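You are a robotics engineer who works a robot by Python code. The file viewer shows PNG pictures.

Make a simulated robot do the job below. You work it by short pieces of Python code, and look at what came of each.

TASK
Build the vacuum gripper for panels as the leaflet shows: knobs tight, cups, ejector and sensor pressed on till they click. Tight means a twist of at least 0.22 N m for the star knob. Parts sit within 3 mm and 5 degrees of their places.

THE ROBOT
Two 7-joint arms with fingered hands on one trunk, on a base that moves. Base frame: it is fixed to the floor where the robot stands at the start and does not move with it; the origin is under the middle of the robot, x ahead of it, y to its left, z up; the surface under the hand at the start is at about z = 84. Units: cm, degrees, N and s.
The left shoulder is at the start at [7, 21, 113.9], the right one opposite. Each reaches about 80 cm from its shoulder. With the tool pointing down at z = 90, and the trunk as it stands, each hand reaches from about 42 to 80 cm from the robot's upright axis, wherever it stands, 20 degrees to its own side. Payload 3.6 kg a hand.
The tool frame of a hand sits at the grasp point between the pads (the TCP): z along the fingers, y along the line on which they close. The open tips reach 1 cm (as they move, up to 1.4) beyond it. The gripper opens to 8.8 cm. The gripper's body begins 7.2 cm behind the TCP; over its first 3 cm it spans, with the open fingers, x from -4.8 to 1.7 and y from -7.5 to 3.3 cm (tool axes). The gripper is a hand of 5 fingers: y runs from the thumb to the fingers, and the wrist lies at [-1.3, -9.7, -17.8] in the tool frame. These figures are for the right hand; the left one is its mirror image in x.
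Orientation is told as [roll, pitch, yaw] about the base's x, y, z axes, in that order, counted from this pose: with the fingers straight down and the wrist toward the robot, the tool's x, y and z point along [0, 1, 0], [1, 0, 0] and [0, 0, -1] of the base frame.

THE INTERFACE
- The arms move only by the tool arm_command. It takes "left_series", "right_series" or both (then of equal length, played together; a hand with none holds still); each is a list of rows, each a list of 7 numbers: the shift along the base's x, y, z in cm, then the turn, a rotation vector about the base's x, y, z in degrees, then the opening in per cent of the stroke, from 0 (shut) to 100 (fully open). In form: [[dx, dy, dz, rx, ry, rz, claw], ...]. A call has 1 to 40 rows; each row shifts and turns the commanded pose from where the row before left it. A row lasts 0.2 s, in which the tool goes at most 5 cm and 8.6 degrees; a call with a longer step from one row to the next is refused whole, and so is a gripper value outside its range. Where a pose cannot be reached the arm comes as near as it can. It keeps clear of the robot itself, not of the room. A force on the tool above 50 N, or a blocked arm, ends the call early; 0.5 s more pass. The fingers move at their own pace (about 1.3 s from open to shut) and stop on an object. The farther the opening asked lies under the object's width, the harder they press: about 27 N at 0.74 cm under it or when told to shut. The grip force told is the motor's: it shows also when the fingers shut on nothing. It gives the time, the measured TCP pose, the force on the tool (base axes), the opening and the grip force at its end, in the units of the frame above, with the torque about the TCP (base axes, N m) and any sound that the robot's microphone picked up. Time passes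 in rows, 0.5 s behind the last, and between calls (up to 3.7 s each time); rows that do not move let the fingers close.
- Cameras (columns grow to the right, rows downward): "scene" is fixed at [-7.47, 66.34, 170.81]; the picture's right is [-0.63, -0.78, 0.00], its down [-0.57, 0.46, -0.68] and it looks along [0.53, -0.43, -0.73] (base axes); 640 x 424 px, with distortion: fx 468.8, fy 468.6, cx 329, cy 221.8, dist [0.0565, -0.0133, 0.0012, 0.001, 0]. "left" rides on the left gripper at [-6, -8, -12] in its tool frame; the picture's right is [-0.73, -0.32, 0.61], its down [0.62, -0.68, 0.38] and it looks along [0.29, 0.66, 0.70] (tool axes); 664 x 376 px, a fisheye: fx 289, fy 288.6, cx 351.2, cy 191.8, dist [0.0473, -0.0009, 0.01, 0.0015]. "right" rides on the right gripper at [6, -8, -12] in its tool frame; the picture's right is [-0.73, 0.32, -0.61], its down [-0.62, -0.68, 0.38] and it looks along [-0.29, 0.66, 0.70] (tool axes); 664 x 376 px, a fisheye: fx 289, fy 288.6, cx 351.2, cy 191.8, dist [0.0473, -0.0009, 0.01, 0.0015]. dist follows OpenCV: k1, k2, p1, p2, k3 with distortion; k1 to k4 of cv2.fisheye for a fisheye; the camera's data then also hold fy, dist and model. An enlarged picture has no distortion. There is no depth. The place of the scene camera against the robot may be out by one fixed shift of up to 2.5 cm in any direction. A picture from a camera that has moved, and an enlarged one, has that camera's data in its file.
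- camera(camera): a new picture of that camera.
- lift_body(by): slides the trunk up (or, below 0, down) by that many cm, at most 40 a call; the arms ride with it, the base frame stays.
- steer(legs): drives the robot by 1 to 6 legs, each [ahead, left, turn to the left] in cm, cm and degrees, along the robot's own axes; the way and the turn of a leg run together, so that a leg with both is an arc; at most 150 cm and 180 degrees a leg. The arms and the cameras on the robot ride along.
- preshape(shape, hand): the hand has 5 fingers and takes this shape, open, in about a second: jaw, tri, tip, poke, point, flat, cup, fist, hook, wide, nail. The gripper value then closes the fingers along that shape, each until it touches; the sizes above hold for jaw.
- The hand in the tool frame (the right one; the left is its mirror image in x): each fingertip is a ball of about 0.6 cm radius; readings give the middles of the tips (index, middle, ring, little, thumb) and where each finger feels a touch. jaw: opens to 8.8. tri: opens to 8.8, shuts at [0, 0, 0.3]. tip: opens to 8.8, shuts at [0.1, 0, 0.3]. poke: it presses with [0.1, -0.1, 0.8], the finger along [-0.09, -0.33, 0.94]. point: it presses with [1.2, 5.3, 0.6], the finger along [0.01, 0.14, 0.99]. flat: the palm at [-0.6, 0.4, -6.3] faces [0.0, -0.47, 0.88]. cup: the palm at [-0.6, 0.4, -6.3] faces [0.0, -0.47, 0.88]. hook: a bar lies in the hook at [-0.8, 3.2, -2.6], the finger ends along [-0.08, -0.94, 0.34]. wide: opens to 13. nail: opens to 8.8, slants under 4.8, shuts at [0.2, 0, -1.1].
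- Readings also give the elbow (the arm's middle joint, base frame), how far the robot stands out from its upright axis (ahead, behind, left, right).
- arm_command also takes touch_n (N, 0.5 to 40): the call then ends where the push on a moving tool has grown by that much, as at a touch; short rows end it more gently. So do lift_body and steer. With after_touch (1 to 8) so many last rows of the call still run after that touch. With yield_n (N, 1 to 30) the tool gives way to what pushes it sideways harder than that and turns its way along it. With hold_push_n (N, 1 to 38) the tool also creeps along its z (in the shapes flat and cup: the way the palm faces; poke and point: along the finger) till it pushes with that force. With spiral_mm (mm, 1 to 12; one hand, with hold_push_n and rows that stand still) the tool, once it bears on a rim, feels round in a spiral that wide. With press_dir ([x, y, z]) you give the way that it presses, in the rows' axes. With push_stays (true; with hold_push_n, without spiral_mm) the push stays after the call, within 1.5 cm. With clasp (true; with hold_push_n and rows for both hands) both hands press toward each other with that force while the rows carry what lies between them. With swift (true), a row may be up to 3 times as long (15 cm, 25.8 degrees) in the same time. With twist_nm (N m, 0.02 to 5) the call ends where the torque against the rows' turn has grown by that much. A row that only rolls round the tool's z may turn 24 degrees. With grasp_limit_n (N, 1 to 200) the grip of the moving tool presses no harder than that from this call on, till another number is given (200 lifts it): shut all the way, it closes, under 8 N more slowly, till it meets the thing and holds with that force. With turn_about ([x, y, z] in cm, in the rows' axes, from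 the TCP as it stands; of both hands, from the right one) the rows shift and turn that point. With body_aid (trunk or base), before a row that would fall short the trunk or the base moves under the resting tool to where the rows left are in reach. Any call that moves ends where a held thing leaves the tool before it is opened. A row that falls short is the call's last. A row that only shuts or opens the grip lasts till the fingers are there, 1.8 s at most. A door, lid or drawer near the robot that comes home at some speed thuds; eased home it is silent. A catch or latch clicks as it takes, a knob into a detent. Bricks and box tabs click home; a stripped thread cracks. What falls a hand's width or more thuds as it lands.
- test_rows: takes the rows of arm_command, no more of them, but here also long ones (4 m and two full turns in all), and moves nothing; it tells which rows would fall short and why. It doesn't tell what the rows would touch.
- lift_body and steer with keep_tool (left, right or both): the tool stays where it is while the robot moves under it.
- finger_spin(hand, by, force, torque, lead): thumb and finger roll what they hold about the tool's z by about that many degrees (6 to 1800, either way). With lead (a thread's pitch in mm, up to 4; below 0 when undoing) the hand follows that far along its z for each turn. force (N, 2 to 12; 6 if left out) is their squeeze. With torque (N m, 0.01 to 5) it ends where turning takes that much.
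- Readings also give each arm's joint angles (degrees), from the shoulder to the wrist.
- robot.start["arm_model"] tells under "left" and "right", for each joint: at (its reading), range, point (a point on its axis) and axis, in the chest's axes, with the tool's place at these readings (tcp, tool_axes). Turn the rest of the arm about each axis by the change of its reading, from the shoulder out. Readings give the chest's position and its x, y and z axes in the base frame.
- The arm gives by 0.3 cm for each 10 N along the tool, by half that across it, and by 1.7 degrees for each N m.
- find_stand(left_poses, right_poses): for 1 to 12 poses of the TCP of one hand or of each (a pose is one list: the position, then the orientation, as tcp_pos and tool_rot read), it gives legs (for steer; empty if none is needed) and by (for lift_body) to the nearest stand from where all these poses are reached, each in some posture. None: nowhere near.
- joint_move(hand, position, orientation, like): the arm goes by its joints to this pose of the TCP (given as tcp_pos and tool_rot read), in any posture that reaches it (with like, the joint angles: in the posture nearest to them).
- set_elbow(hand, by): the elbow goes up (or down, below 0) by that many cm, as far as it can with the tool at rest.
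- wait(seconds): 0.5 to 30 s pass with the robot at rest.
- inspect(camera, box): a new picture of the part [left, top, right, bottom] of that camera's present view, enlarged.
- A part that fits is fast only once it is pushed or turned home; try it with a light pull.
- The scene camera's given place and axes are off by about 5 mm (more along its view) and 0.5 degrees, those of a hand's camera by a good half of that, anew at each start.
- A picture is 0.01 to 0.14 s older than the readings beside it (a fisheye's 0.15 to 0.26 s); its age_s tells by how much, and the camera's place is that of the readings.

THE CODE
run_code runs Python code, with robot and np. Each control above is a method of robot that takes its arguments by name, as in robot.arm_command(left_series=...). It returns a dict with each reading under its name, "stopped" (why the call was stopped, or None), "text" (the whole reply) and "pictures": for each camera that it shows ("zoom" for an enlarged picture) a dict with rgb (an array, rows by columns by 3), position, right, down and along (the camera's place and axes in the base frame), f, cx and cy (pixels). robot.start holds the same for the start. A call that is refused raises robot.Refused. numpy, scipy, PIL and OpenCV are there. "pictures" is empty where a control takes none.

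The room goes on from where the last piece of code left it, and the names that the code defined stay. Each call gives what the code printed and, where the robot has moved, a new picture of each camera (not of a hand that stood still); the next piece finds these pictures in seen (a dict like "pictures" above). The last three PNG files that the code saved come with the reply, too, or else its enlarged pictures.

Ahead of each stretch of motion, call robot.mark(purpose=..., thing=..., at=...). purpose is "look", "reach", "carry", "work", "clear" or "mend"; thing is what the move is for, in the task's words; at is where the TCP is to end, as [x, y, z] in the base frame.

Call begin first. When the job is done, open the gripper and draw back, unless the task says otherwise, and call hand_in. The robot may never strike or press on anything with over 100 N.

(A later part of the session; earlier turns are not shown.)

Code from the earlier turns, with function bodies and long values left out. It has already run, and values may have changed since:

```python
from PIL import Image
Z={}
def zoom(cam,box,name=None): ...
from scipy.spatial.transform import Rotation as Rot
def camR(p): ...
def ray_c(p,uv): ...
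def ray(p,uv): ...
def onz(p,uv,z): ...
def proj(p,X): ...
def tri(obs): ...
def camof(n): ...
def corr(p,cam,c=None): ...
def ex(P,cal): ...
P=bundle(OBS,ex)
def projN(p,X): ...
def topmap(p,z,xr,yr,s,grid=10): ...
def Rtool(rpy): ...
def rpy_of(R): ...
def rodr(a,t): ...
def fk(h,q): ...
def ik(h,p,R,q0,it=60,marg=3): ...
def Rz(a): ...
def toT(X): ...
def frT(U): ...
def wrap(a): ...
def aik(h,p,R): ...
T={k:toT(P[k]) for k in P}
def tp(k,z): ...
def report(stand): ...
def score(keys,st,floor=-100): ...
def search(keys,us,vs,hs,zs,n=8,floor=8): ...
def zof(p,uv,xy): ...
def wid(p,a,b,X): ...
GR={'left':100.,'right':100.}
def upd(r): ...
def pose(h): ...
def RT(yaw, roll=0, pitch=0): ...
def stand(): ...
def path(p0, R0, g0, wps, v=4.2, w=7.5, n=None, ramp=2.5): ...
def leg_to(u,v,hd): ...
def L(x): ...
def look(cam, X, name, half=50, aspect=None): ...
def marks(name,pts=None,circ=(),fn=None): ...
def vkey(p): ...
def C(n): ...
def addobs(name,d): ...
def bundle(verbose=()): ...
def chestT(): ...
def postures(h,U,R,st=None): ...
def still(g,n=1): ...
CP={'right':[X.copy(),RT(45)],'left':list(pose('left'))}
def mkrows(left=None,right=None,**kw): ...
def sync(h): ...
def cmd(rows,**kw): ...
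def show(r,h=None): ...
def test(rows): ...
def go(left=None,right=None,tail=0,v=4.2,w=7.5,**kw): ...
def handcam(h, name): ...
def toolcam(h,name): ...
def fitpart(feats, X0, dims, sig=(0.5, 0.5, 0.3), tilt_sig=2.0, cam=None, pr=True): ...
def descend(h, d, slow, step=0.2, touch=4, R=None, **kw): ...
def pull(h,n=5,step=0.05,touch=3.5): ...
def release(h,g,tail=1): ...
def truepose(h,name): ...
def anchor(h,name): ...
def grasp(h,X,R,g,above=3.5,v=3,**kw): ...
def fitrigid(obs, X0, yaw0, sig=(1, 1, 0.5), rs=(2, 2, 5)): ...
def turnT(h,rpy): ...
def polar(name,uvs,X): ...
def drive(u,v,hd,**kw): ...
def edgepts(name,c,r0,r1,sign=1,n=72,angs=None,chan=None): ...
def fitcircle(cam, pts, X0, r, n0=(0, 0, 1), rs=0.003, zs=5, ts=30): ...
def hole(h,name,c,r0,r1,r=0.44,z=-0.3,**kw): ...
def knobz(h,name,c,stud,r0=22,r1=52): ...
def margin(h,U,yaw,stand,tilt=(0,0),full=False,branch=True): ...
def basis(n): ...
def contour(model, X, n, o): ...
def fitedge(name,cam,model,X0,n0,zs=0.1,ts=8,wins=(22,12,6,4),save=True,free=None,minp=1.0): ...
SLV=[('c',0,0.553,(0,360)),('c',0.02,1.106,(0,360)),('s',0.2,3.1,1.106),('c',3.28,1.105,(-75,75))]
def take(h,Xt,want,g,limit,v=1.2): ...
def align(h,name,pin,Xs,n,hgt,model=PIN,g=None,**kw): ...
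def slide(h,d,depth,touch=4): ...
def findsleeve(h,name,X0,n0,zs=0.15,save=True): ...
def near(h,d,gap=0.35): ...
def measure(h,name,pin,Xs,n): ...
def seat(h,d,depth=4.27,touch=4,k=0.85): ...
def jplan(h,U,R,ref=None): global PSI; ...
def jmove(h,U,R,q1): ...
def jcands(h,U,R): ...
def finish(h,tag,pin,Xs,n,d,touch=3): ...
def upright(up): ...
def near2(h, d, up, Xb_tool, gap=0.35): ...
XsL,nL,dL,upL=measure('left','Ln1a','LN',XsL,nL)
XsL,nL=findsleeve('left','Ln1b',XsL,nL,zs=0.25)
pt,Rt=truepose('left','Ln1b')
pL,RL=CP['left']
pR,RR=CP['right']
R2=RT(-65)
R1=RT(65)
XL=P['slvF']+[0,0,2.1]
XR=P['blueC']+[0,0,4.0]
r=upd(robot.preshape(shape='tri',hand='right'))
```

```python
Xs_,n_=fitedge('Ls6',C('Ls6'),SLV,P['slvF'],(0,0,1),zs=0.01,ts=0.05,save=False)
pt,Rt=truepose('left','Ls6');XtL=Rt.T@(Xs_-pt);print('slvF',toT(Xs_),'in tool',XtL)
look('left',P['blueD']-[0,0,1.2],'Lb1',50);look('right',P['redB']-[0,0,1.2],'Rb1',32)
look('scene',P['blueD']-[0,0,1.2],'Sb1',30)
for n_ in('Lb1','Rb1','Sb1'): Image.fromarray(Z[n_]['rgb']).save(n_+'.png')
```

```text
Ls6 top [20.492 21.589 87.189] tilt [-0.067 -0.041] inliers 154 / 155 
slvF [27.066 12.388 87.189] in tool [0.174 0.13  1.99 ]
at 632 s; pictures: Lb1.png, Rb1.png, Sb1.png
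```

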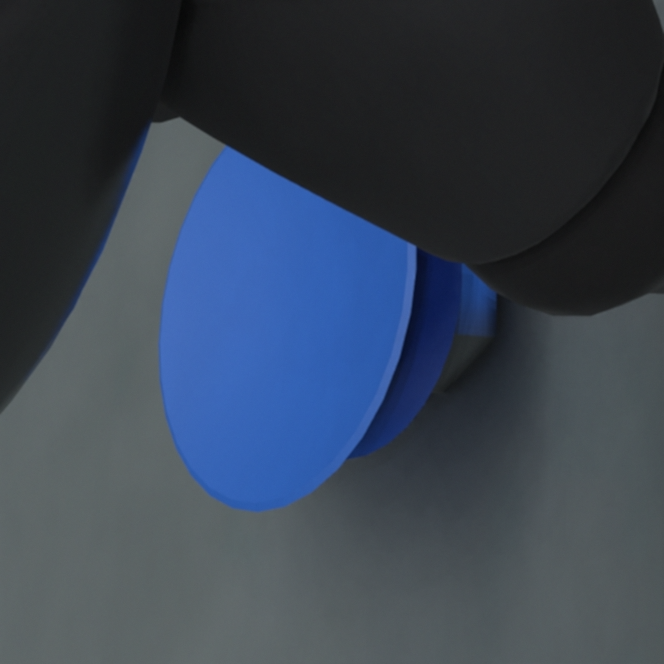

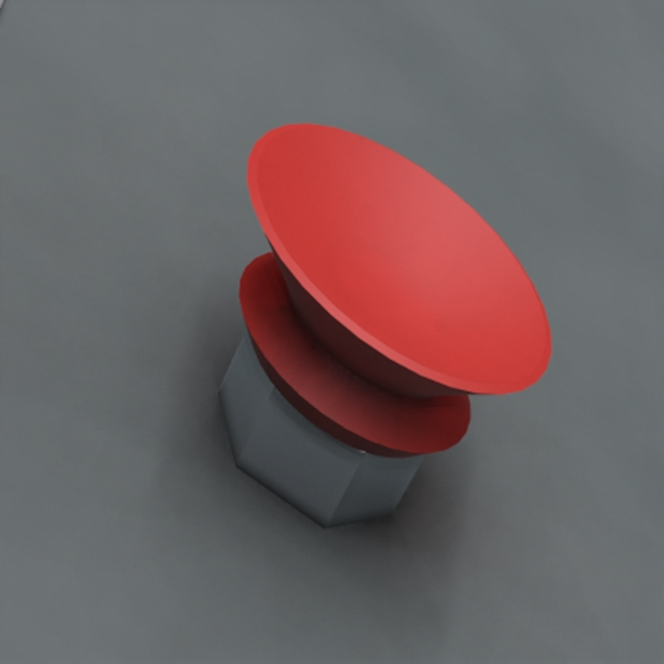

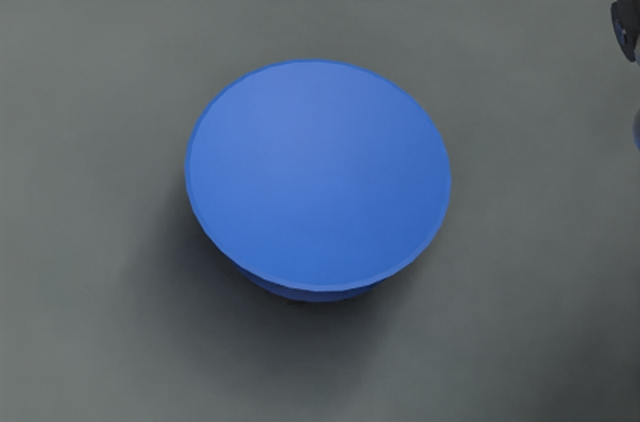

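```python
robot.mark(purpose='reach',thing='white sleeve',at=L(P['slvF']-[0,0,0.8]))
take('left',XtL,np.array([-0.03,-0.08,-0.8]),38,7)
look('left',P['slvF']-[0,0,1],'Ls6b',60);handcam('left','Ls6b')
XsL,nL=findsleeve('left','Ls6b',[-0.03,-0.08,-0.8],[0,0,-1.])
Xc,n_=fitedge('Rc1',C('Rc1'),[('c',0,2.5,(0,360))],P['blueC'],(0,0,1),zs=0.01,ts=0.05,free=0.2)
pt,Rt=truepose('right','Rc1');XtR=Rt.T@(Xc-pt);print('blueC',toT(Xc),'in tool',XtR)
```

```text
move [ 0.269 -0.106 -2.791]
test: 7 ['every row is in reach']
dev [-0.18  -0.066  0.064] [-0.151  0.278  0.175]
left T [27.12  12.206 86.5  ] rpy [ -0.4   0.1 -64.8] F [0.7, -0.2, -0.9] Fm [-0.02, -0.15, 0.03] M [-0.02, -0.03, -0.01] w 1.58 g 6.4 q [94.5, 83.8, -112.2, 115.2, 110.4, -44.9, -47.2] touch [[-0.1, 1.13, 0.31], None, None, None, [-0.01, -1.15, 0.35]]
  t 634.5 stopped: None ["left joints allow a turn about the tool's z of: [90.0, -110.0]"]
[[-0.01, 1.41, 0.29], [0.78, -0.22, -4.33], [2.0, -0.63, -5.04], [3.03, -0.63, -5.57], [0.04, -1.5, 0.29]]
Ls6b top [-0.112 -0.033 -0.81 ] tilt [-0.916  0.648] inliers 126 / 155 
axis at tip level [-0.095 -0.045  0.28 ]
Rc1 top [ 44.83  -31.905  86.784] tilt [ 0.001 -0.011] inliers 49 / 51 [0.109]
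blueC [ 29.695 -46.324  86.784] in tool [-0.286  0.074  4.015]
at 635 s; pictures: scene, left, Ls6b.png, Rc1.png
```

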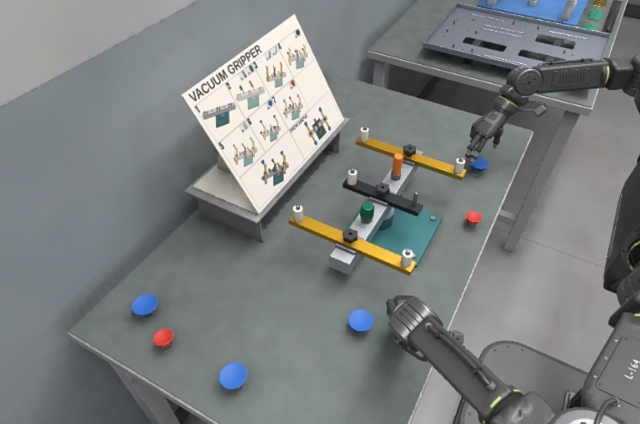

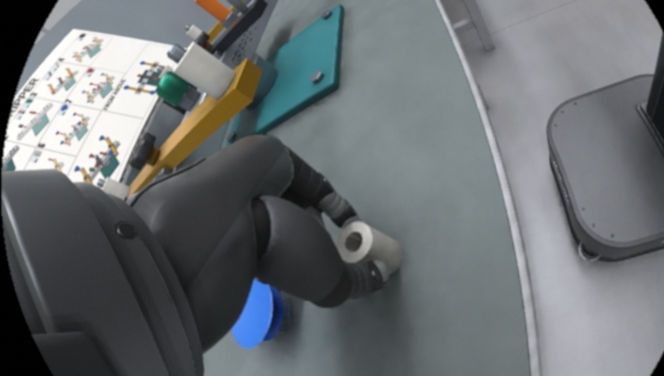

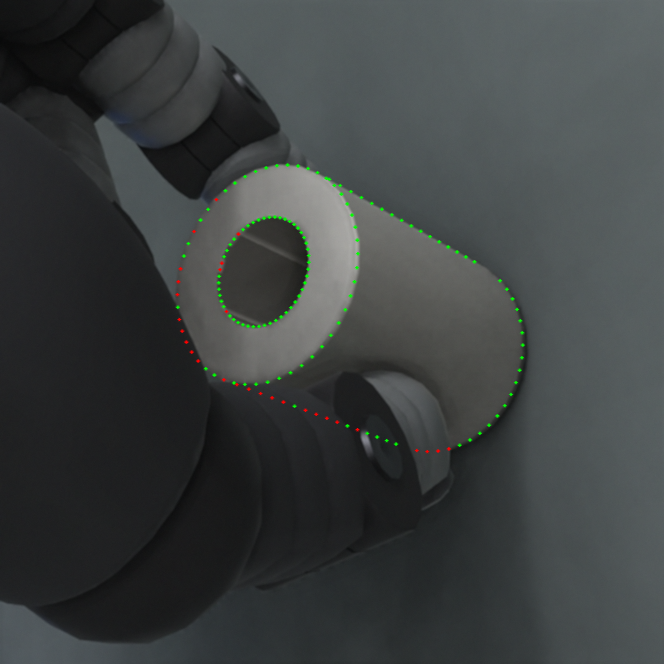

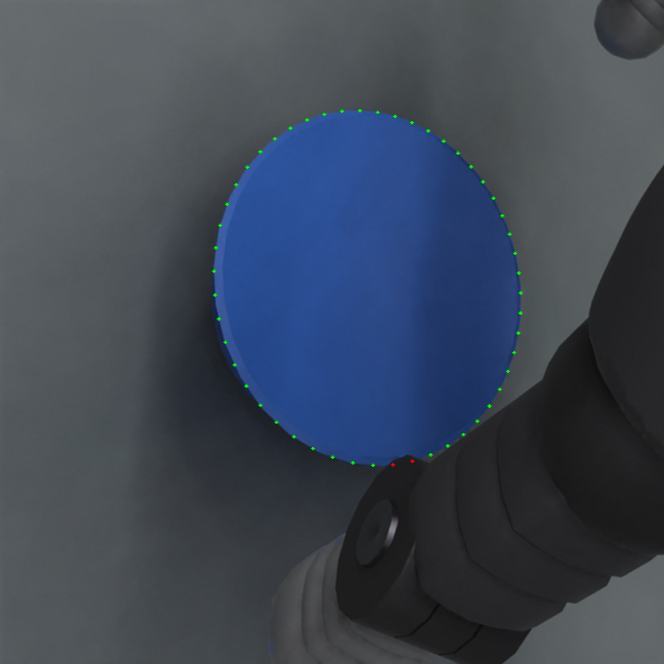

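```python
import io,contextlib
def quiet(f,*a,**k):
    with contextlib.redirect_stdout(io.StringIO()): return f(*a,**k)
def rimfit(name,X0,r,z):
    cam=C(name);o=np.array(cam['position']);X0=o+(X0-o)*(z-o[2])/(X0[2]-o[2])
    b=io.StringIO()
    with contextlib.redirect_stdout(b): X,n=fitedge(name,cam,[('c',0,r,(0,360))],X0,(0,0,1),zs=0.002,ts=0.02,free=0.3,wins=(30,14,6,4))
    return toT(X),b.getvalue().split('inliers')[1].strip()
look('scene',P['blueC'],'Sc1',24);look('left',P['blueC'],'Lc1',24);look('left',P['blueD']-[0,0,1.0],'Lb2',50);look('right',P['blueD']-[0,0,1.0],'Rb2',24);look('scene',P['redB'],'Sr1',20);look('left',P['redB'],'Lr1',24)
for k,names,r_ in(('blueC',['Rc1','Sc1'],2.58),('blueD',['Lb1','Lb2','Sb1'],2.58),('redB',['Rb1','Sr1','Lr1'],1.93)):
    for z in(86.6,86.8,87.0):
        for nm in names: print(k,z,nm,*rimfit(nm,P[k],r_,z))
        print()
```

```text
blueC 86.6 Rc1 [ 29.801 -46.271  86.6  ] 49 / 51 [0.059]
blueC 86.6 Sc1 [ 29.6   -46.636  86.6  ] 44 / 51 [0.019]

blueC 86.8 Rc1 [ 29.687 -46.329  86.8  ] 49 / 51 [0.026]
blueC 86.8 Sc1 [ 29.573 -46.378  86.8  ] 44 / 51 [0.012]

blueC 87.0 Rc1 [ 29.572 -46.387  87.   ] 49 / 51 [-0.007]
blueC 87.0 Sc1 [ 29.545 -46.119  87.   ] 44 / 51 [0.006]

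blueD 86.6 Lb1 [36.718 15.498 86.6  ] 33 / 51 [0.13]
blueD 86.6 Lb2 [36.49  15.477 86.6  ] 28 / 51 [0.088]
blueD 86.6 Sb1 [36.212 15.353 86.6  ] 51 / 51 [0.022]

blueD 86.8 Lb1 [36.465 15.521 86.8  ] 33 / 51 [0.093]
blueD 86.8 Lb2 [36.185 15.5   86.8  ] 28 / 51 [0.043]
blueD 86.8 Sb1 [36.17  15.467 86.8  ] 51 / 51 [0.016]

blueD 87.0 Lb1 [36.212 15.543 87.   ] 33 / 51 [0.056]
blueD 87.0 Lb2 [35.879 15.524 87.   ] 28 / 51 [-0.004]
blueD 87.0 Sb1 [36.127 15.58  87.   ] 51 / 51 [0.01]

redB 86.6 Rb1 [ 24.745 -24.62   86.6  ] 51 / 51 [0.005]
redB 86.6 Sr1 [ 24.572 -25.403  86.6  ] 51 / 51 [-0.029]
redB 86.6 Lr1 [ 24.572 -25.554  86.6  ] 0 / 51 [0.]

redB 86.8 Rb1 [ 24.694 -24.952  86.8  ] 51 / 51 [-0.019]
redB 86.8 Sr1 [ 24.557 -25.194  86.8  ] 51 / 51 [-0.034]
redB 86.8 Lr1 [ 24.469 -24.833  86.8  ] 0 / 51 [0.]

redB 87.0 Rb1 [ 24.644 -25.282  87.   ] 51 / 51 [-0.044]
redB 87.0 Sr1 [ 24.541 -24.986  87.   ] 51 / 51 [-0.038]
redB 87.0 Lr1 [ 24.366 -24.113  87.   ] 0 / 51 [0.]
at 637 s; pictures: Rb1.png, Sr1.png, Lr1.png
```

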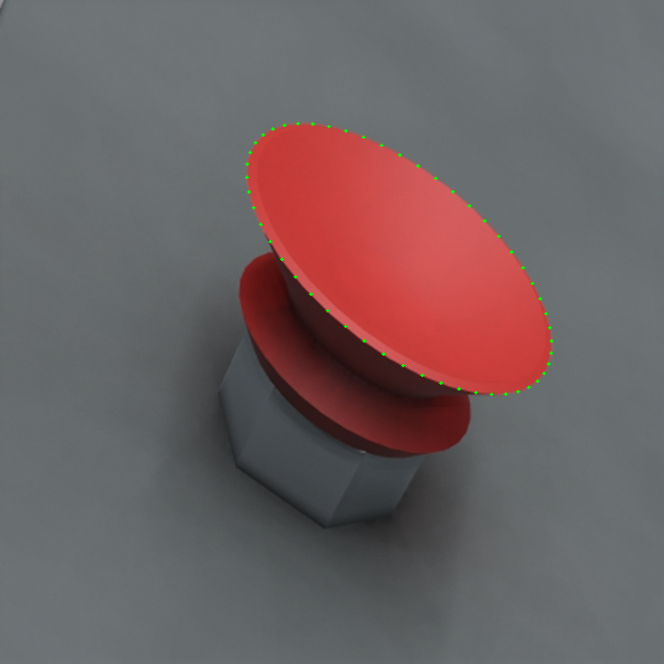

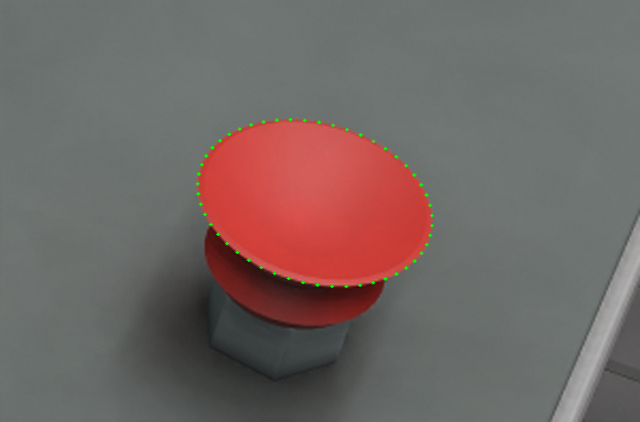

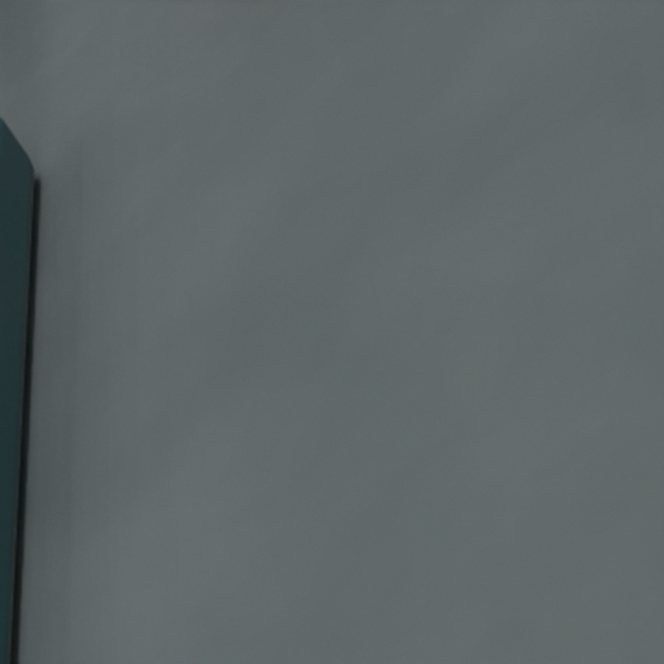

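```python
RB,RR_,HC,ZC=2.595,1.895,3.1,86.88
def cupontable(h,name,key,r):
    cam=C(name);o=np.array(cam['position']);X0=P[key].copy();X0[2]=ZC
    X,n=fitedge(name,cam,[('c',0,r,(0,360))],X0,(0,0,1),zs=0.03,ts=0.05,wins=(40,20,8,4))
    pt,Rt=truepose(h,name);Xt=Rt.T@(X-pt);print(key,toT(X),'in tool',Xt);return Xt
def cupinhand(h,name,X0,n0,r,zs=0.3,ts=8):
    X,n=fitedge(name,toolcam(h,name),[('c',0,r,(0,360))],X0,n0,zs=zs,ts=ts,wins=(40,20,8,4));return X,n
XtR=cupontable('right','Rc1','blueC',RB)
robot.mark(purpose='reach',thing='blue cup',at=L([*P['blueC'][:2],ZC]))
def takecup(h,Xt,g,limit,want=(0,-0.05,0.0)):
    d=CP[h][1]@(np.array(Xt)-want);print('move',toT(d));assert np.hypot(d[0],d[1])<1.0 and -5<d[2]<0.3
    p=CP[h][0];rows=mkrows(**{h:[(p+d*[1,1,0.45],None,(g+GR[h])/2),(p+d,None,g)]},v=1.2);rows[h+'_series']+=still(g,1)+still(0)
    assert test(rows);r=cmd(rows,grasp_limit_n=limit);print(r[h+'_fingertips']);return r
takecup('right',XtR,76,12)
look('right',pose('right')[0],'Rc2',80);handcam('right','Rc2')
XcR,ncR=cupinhand('right','Rc2',[0,0,0.],[0,0,-1.],RB)
look('scene',pose('right')[0],'Sc2',30);Image.fromarray(Z['Sc2']['rgb']).save('Sc2.png')
```

```text
Rc1 top [ 44.795 -31.946  86.869] tilt [ 0.002 -0.009] inliers 49 / 51 
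blueC [ 29.647 -46.349  86.869] in tool [-0.254  0.032  3.93 ]
move [ 0.267 -0.029 -3.93 ]
test: 8 ['every row is in reach']
dev [ 0.128  0.015 -0.121] [ 0.125 -0.007 -0.4  ]
right T [ 29.86  -46.342  86.74 ] rpy [ 0.  -0.2 64.5] F [0.3, 0.0, -0.9] Fm [-0.04, -0.09, 0.16] M [0.0, -0.02, 0.0] w 4.36 g 9.3 q [58.4, 79.7, -71.1, 110.6, 106.1, -51.0, -44.8] touch [[0.68, 2.05, 0.02], None, None, None, [0.11, -2.88, -0.34]]
  t 640.3 stopped: None ["right joints allow a turn about the tool's z of: [90.0, -90.0]"]
[[0.65, 2.29, 0.27], [-0.65, 2.34, 0.37], [-2.06, -0.59, -4.73], [-3.15, -0.76, -5.19], [-0.03, -3.35, 0.32]]
Rc2 top [ 0.274 -0.283 -0.144] tilt [ 0.133 -0.298] inliers 28 / 51
at 640 s; pictures: scene, right, Rc1.png, Rc2.png, Sc2.png
```

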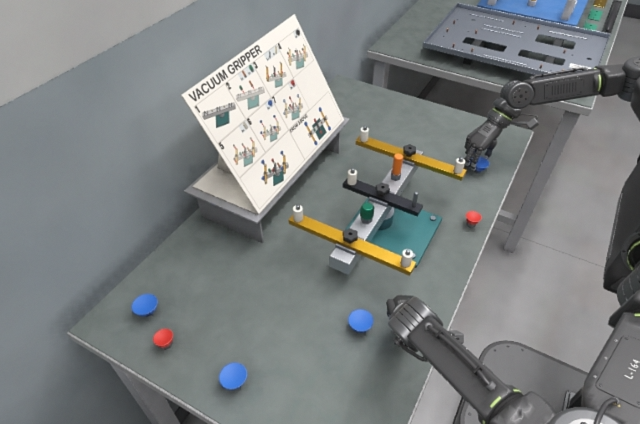

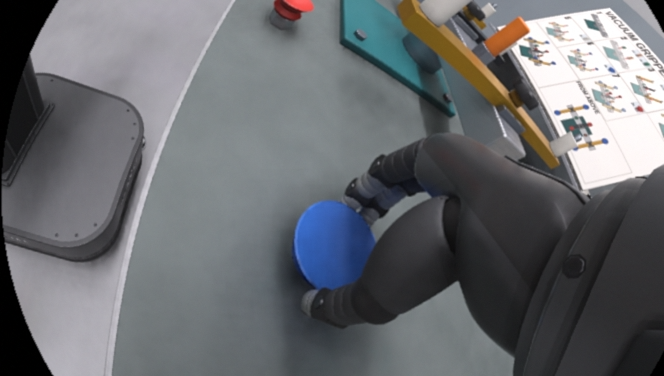

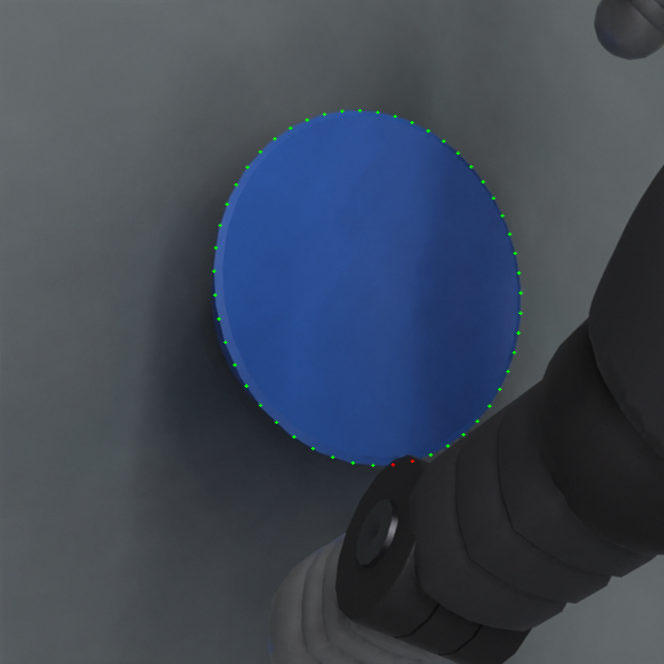

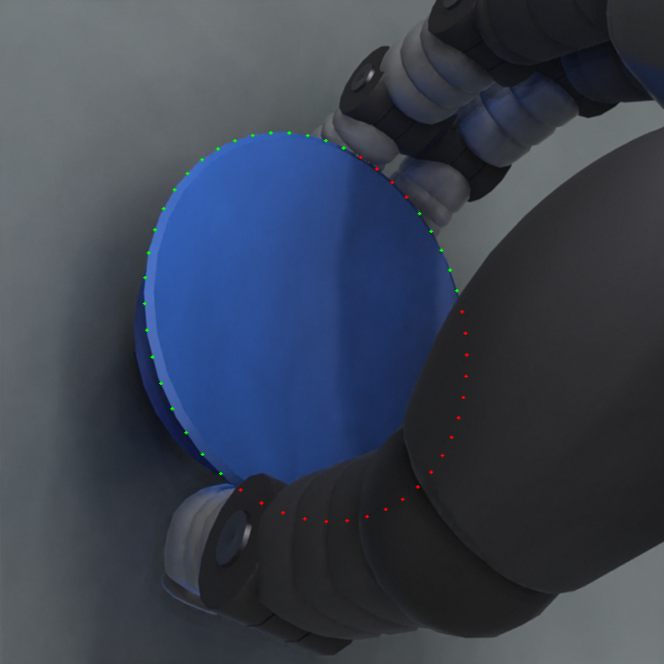

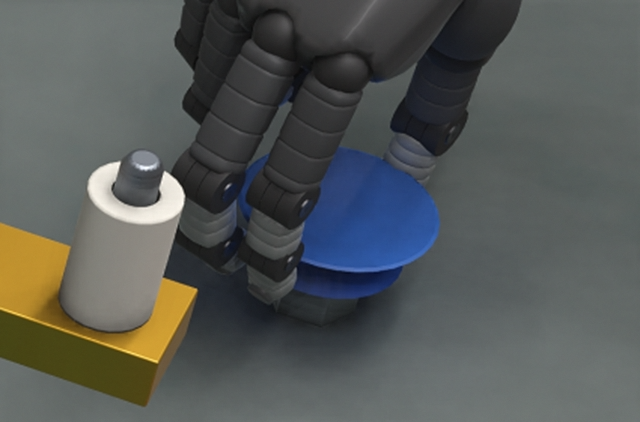

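```python
pL,RL=CP['left'];pR,RR=CP['right'];R2=RT(-62);R1=RT(65)
XL=P['MN']+[0,0,1.6+3.35]-R2@XsL;XR=P['RN']+[0,0,2.4+HC]-R1@XcR
robot.mark(purpose='carry',thing='white sleeve and blue cup',at=L(XL))
r=go(left=[(pL+[0,0,3.0],RL,None),(pL+frT([0.3,-0.8,12.5]),None,None),(frT([29.5,5,103.8]),None,None),(XL+frT([-1.5,4,1.5]),R2,None),(XL,R2,None)],
     right=[(pR+[0,0,3.0],RR,None),(pR+frT([0.2,1.0,11]),None,None),(XR+frT([-0.9,-6,0.0]),R1,None),(XR,R1,None)],v=3.0,tail=1)
XsL,nL,dL,upL=measure('left','Lm1','MN',XsL,nL)
look('right',pose('right')[0]-[0,0,3.0],'Rc3',110);handcam('right','Rc3')
XcR,ncR=cupinhand('right','Rc3',XcR,ncR,RB)
look('scene',pose('right')[0]-[0,0,3],'Sc3',30);Image.fromarray(Z['Sc3']['rgb']).save('Sc3.png')
```

```text
test: 18 ['every row is in reach']
dev [-0.131 -0.109 -0.057] [-0.205 -0.089  0.1  ]
dev [-0.068  0.139 -0.07 ] [0.011 0.2   0.1  ]
left T [ 37.185 -14.097 102.47 ] rpy [ -0.1  -0.2 -61.9] F [-0.8, -0.6, 0.0] Fm None M [0.03, 0.01, 0.0] w 1.51 g 7.7 q [112.0, 36.7, -105.6, 102.8, 106.0, -47.0, 1.1] touch [[-0.14, 1.03, 0.39], None, None, None, [-0.12, -1.1, 0.29]]
right T [ 32.529 -30.828 103.68 ] rpy [ 0.2  0.  65.1] F [-0.3, -0.3, 0.6] Fm None M [-0.01, -0.02, 0.06] w 3.7 g 11.6 q [83.8, 56.0, -66.6, 114.7, 98.6, -71.2, -6.4] touch [[0.73, 2.09, 0.01], [-0.67, 1.75, 0.15], None, None, [0.08, -2.76, -0.48]]
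  t 645.0 stopped: None ["left joints allow a turn about the tool's z of: [60.0, -140.0]", "right joints allow a turn about the tool's z of: [150.0, -60.0]"]
Lm1 top [-0.246 -0.089 -0.877] tilt [-0.722  1.433] inliers 130 / 155 
axis at tip level [-0.231 -0.118  0.28 ]
Lm1 top [39.882  1.01  98.388] tilt [-0.002 -0.002] inliers 46 / 54 
pin [ 37.38  -13.938  98.388] known [ 37.202 -14.011  98.387] part bottom [ 36.983 -13.985 100.017] lean [ 0.048 -1.345] move [ 0.398  0.047 -1.628]
Rc3 top [0.166 0.571 0.657] tilt [-8.476 -9.663] inliers 26 / 51
at 645 s; pictures: scene, right, left, Lm1.png, Rc3.png, Sc3.png
```

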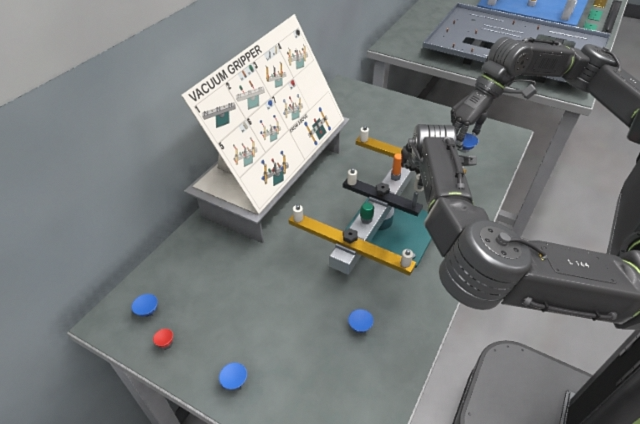

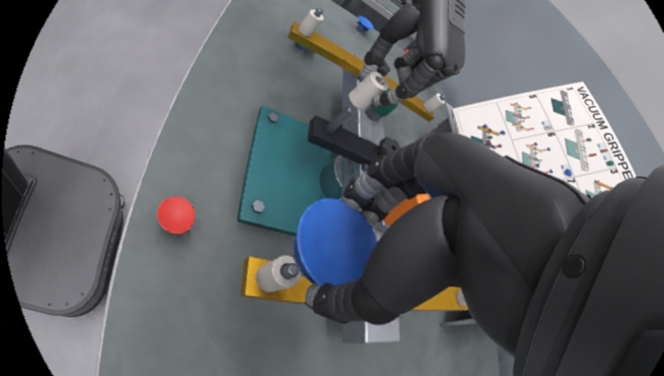

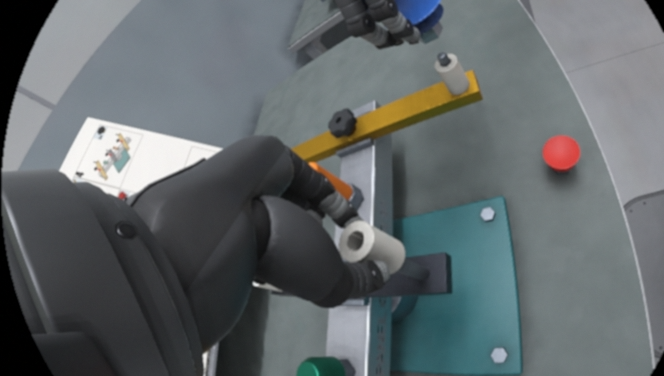

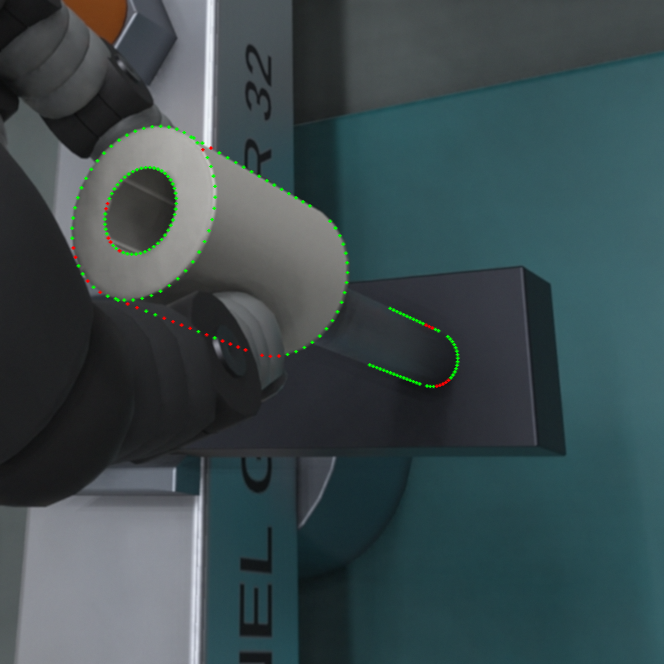

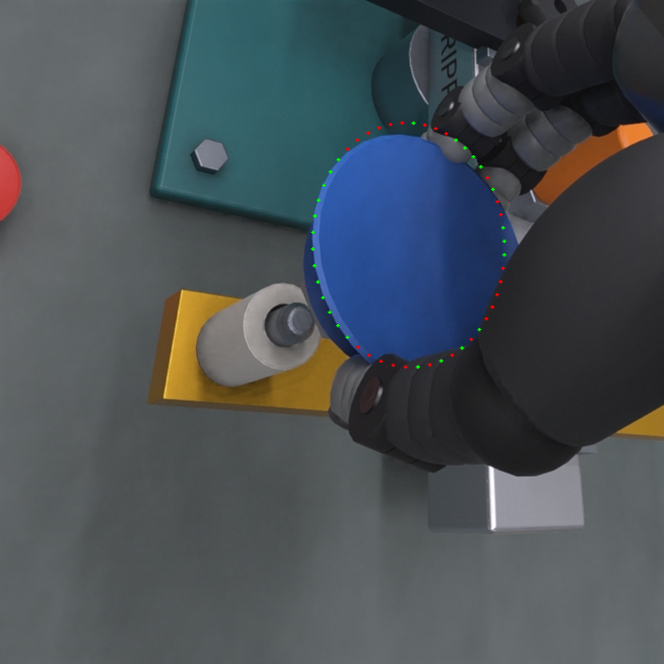

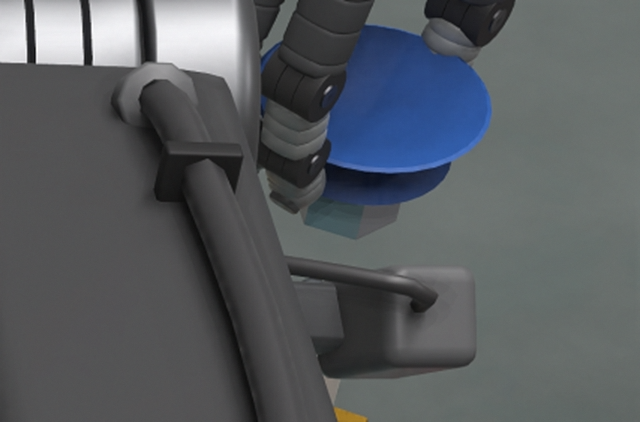

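```python
robot.mark(purpose='carry',thing='white sleeve',at=L(P['MN']+[0,0,3.35-4.27-0.88]))
near('left',dL)
XsL,nL,dL,upL=measure('left','Lm1a','MN',XsL,nL)
def cupinhand(h,name,X0,n0,r,zs=0.4,ts=10):
    t=toolcam(h,name);best=None;mod=[('c',0,r,(0,360)),('c',0,r,(3.5,363.5))]
    for dx,dy,tx,ty in [(0,0,0,0)]+[(a,b,0,0) for a in(-.25,0,.25) for b in(-.25,0,.25) if a or b]+[(0,0,a,b) for a in(-6,0,6) for b in(-6,0,6) if a or b]:
        b_=io.StringIO();n_=Rot.from_rotvec([tx,ty,0],degrees=True).apply(n0)
        with contextlib.redirect_stdout(b_): X,n=fitedge(name,t,mod,np.array(X0)+[dx,dy,0],n_,zs=zs,ts=ts,wins=(12,7,4,3),save=False)
        k=int(b_.getvalue().split('inliers')[1].split('/')[0])
        if best is None or k>best[0]: best=(k,X,n)
    X,n=fitedge(name,t,mod,best[1],best[2],zs=zs,ts=ts,wins=(4,3,3));print('cup foot in tool',X-HC*n);return X,n
look('right',pose('right')[0]-[0,0,0.5],'Rc4',70);handcam('right','Rc4')
XcR,ncR=cupinhand('right','Rc4',[0.27,-0.28,-0.14],[0,0,-1.],RB)
look('left',pose('right')[0]-[0,0,3.5],'Lc4',40);Image.fromarray(Z['Lc4']['rgb']).save('Lc4.png')
```

```text
dev [-0.085  0.031 -0.033] [-0.154 -0.067  0.075]
left T [ 37.607 -13.932 101.2  ] rpy [ -0.1  -0.2 -61.9] F [0.0, -0.2, -0.3] Fm None M [0.03, -0.04, 0.0] w 1.44 g 3.3 q [110.3, 36.6, -106.0, 102.2, 104.9, -45.9, 0.5] touch [[-0.12, 0.98, 0.43], None, None, None, [-0.08, -1.02, 0.3]]
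  t 646.5 stopped: None ["left joints allow a turn about the tool's z of: [60.0, -140.0]"]
Lm1a top [-0.225 -0.085 -0.819] tilt [-0.926  0.758] inliers 138 / 155 
axis at tip level [-0.207 -0.099  0.28 ]
Lm1a top [39.779  0.951 98.388] tilt [-0.002 -0.002] inliers 50 / 54 
pin [ 37.263 -13.955  98.388] known [ 37.202 -14.011  98.387] part bottom [ 37.423 -13.873  98.608] lean [-0.342 -0.781] move [-0.16  -0.082 -0.22 ]
Rc4 top [ 0.318 -0.251 -0.402] tilt [0.186 2.287] inliers 59 / 102 
cup foot in tool [ 0.308 -0.374  2.695]
at 647 s; pictures: scene, left, Lm1a.png, Rc4.png, Lc4.png
```

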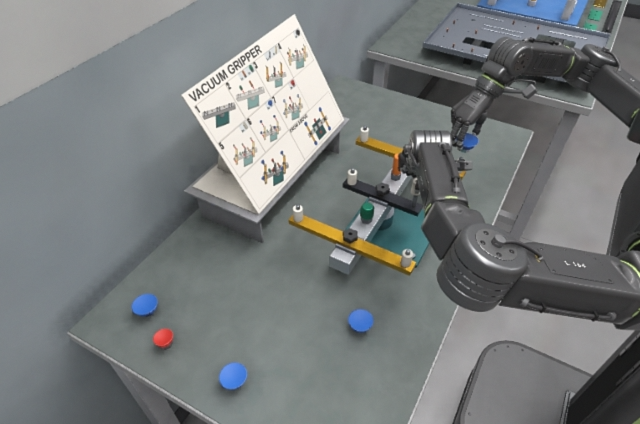

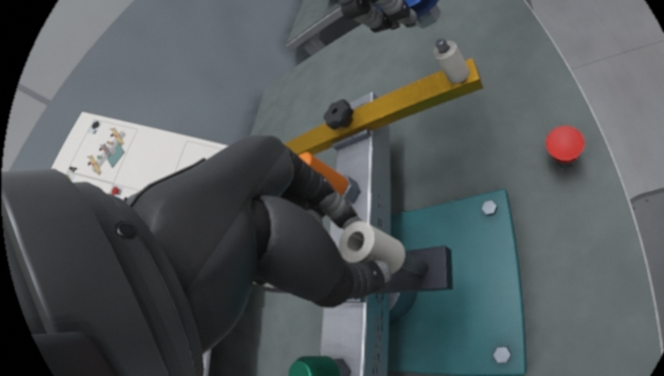

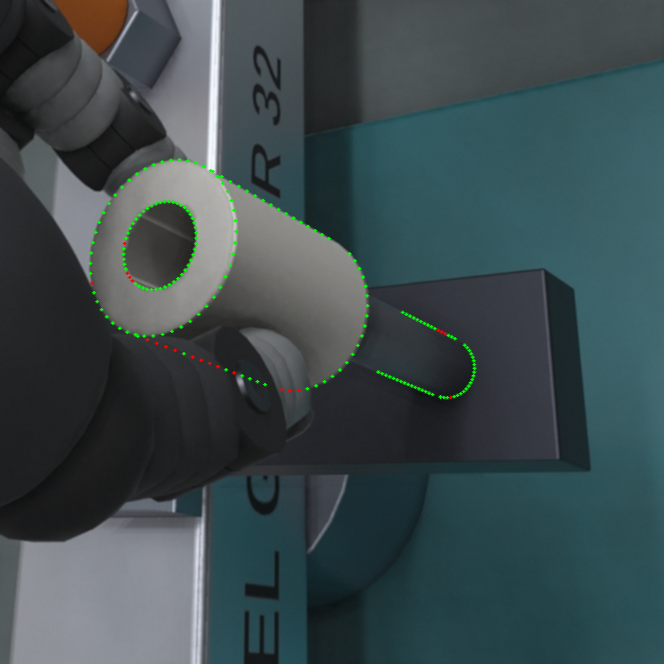

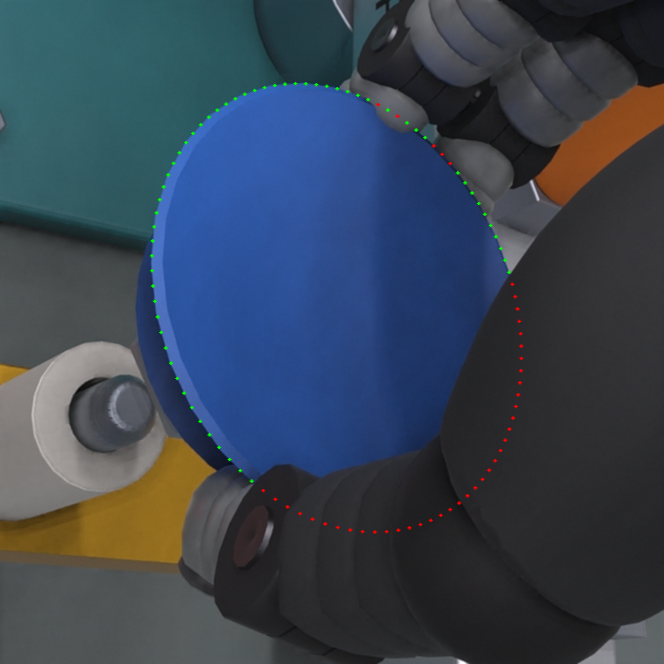

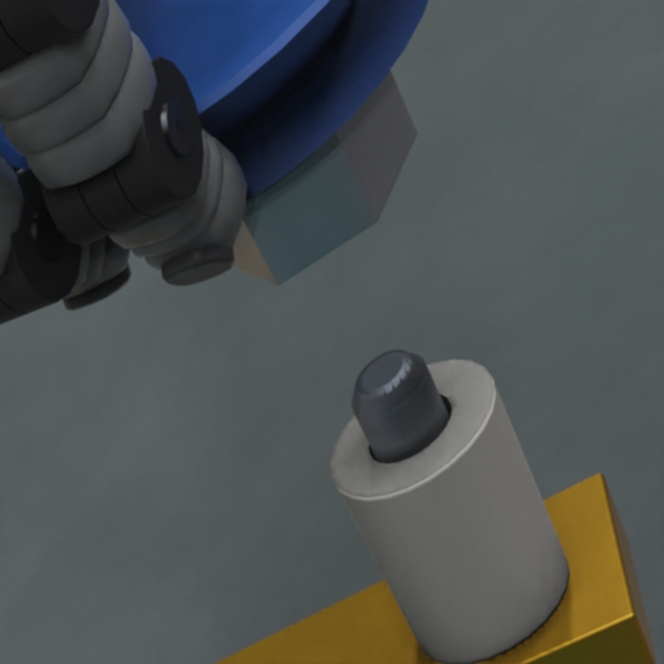

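```python
r,s=seat('left',dL,touch=3)
look('left',P['MN']-[0,0,1.5],'Lm1b',70);handcam('left','Lm1b')
XsL,nL=findsleeve('left','Lm1b',XsL,nL,zs=0.25);pt,Rt=truepose('left','Lm1b');print('sleeve top',toT(pt+Rt@XsL),np.degrees(toT(Rt@nL))[:2])
look('right',P['MN']-[0,0,1.5],'Rm1b',40);Image.fromarray(Z['Rm1b']['rgb']).save('Rm1b.png')
```

```text
test: 19 ['every row is in reach']
resync [-0.125  0.166  0.146] [-0.192  0.014  0.056]
left T [ 37.409 -13.863  96.63 ] rpy [ -0.2  -0.2 -61.9] F [-0.9, -0.5, 0.1] Fm None M [-0.01, -0.01, -0.01] w 1.7 g 4.0 q [106.9, 36.2, -109.6, 103.4, 99.9, -40.7, 2.4] touch [[-0.15, 1.11, 0.29], None, None, None, [-0.05, -1.1, 0.27]]
  t 651.2 stopped: stopped in row 19 (left hand): the force on the tool changed by as much as was asked; the commanded pose now lies on the row's line, as far along as the tool got ["left joints allow a turn about the tool's z of: [70.0, -140.0]", "stopped in row 19 (left hand): the force on the tool changed by as much as was asked; the commanded pose now lies on the row's line, as far along as the tool got"]
hand went past the tip by 4.35
Lm1b top [-0.234 -0.138 -0.917] tilt [-0.616 -0.037] inliers 119 / 155 
axis at tip level [-0.222 -0.137  0.28 ]
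sleeve top [ 37.215 -14.051  97.551] [-0.485  0.051]
at 651 s; pictures: scene, left, Lm1b.png, Rm1b.png
```

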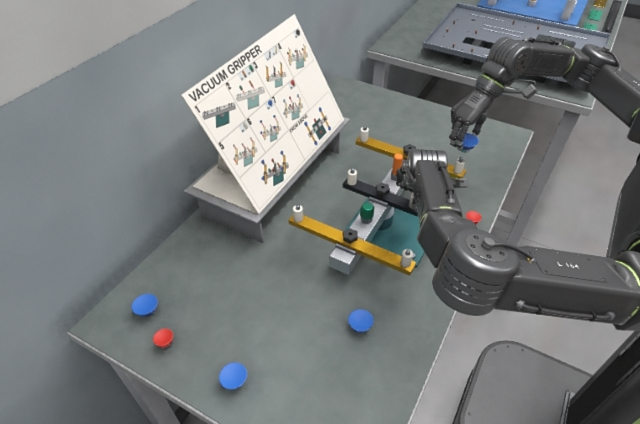

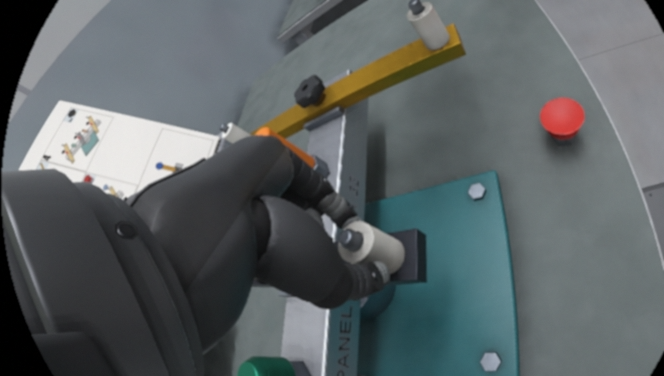

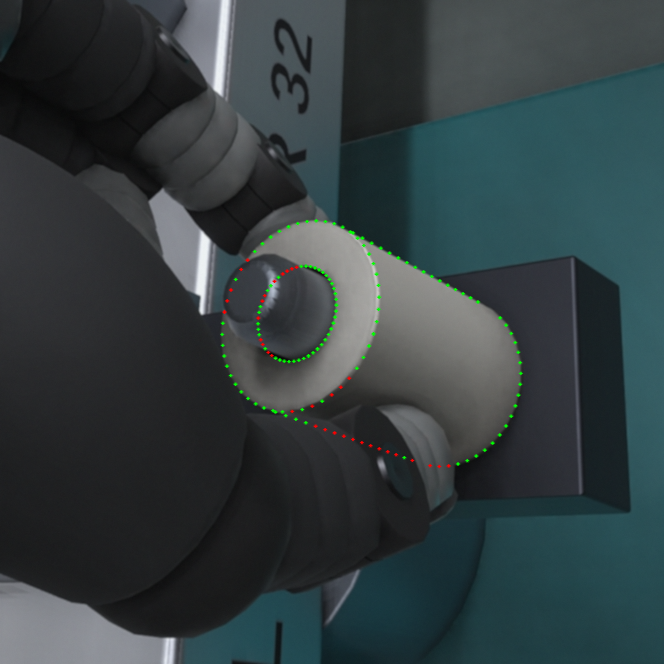

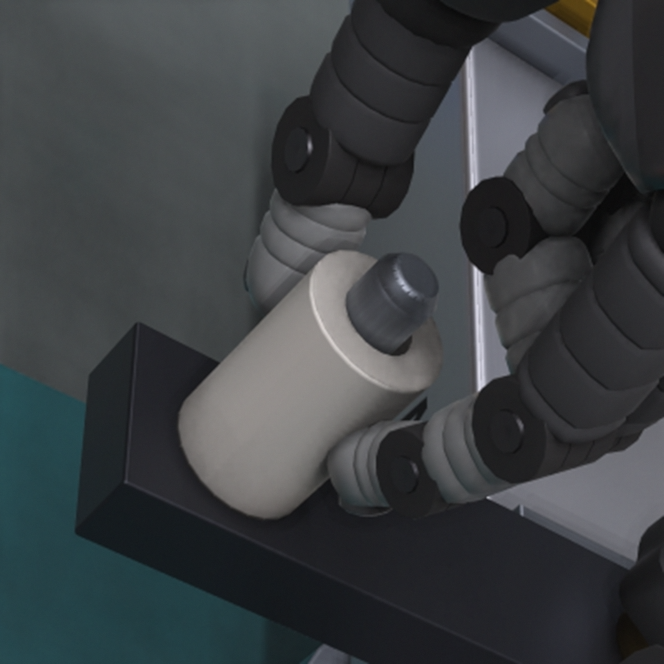

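```python
robot.mark(purpose='clear',thing='white sleeve',at=L(CP['left'][0]+[0,0,4]))
cmd({'left_series':still(44,1)})
P['blueD']=frT([36.12,15.51,ZC]);T['blueD']=toT(P['blueD'])
pL,RL=CP['left'];R2=RT(-50);XL=P['blueD']+[0,0,4.0]
robot.mark(purpose='reach',thing='blue cup',at=L(XL))
r=go(left=[(pL+[0,0,3.0],RL,44),(pL+frT([-0.3,3,5.2]),None,50),(frT([36,8,102]),R2,75),(XL+frT([0,-0.5,5]),R2,95),(XL,R2,100)],v=3.5,tail=1)
r=upd(robot.preshape(shape='tri',hand='left'));GR['left']=100;show(r,'left')
look('left',P['blueD']-[0,0,0.8],'Ld1',70);handcam('left','Ld1');XtL=cupontable('left','Ld1','blueD',RB)
PINS=[('c',0,0.355,(-110,110)),('s',0.45,0.8,0.49),('c',0.88,1.1,(-100,100)),('s',1.1,4.0,1.106),('c',4.2,1.105,(-75,75))]
look('right',P['RN']-[0,0,1.0],'Rp1',45);handcam('right','Rp1')
Xp,_=fitedge('Rp1',C('Rp1'),PINS,P['RN'],(0,0,1),zs=0.01,ts=0.05,wins=(14,8,5,4));print(toT(Xp),T['RN'])
look('scene',P['RN']+[0,0,2],'Sp1',24);Image.fromarray(Z['Sp1']['rgb']).save('Sp1.png')
```

```text
dev [ 0.367 -0.158  0.16 ] [ 0.077 -0.064  0.   ]
left T [ 37.776 -14.022  96.79 ] rpy [ -0.1  -0.2 -61.9] F [-0.1, 0.1, -0.5] Fm [-0.23, 0.16, 0.12] M [-0.01, -0.03, -0.07] w 3.82 g 0.0 q [106.8, 36.1, -109.5, 103.1, 99.9, -40.6, 2.2] touch None
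  t 652.9 stopped: None ["left joints allow a turn about the tool's z of: [70.0, -140.0]"]
test: 16 ['every row is in reach']
dev [ 0.03  -0.252 -0.09 ] [ 0.  -0.  -0.2]
left T [36.15  15.258 90.79 ] rpy [  0.    0.  -50.2] F [-0.3, 0.0, 0.7] Fm None M [0.04, 0.02, 0.0] w 8.01 g 0.1 q [100.1, 75.1, -110.7, 100.3, 111.5, -46.4, -35.6] touch None
  t 657.3 stopped: None ["left joints allow a turn about the tool's z of: [60.0, -130.0]"]
left T [36.194 15.261 90.79 ] rpy [  0.    0.  -50.2] F [-0.1, 0.4, 0.5] Fm None M [0.0, 0.01, -0.02] w 8.0 g 0.1 q [100.1, 75.0, -110.6, 100.2, 111.6, -46.5, -35.7] touch None
  t 658.2 stopped: None []
Ld1 top [27.609 27.939 86.989] tilt [-0.038 -0.003] inliers 51 / 51 
blueD [36.038 15.625 86.989] in tool [ 0.064 -0.292  3.805]
Rp1 top [ 41.499 -16.758  98.397] tilt [ 0.058 -0.114] inliers 88 / 144 
[ 32.254 -31.028  98.397] [ 32.229 -31.107  98.394]
at 660 s; pictures: scene, left, Ld1.png, Rp1.png, Sp1.png
```

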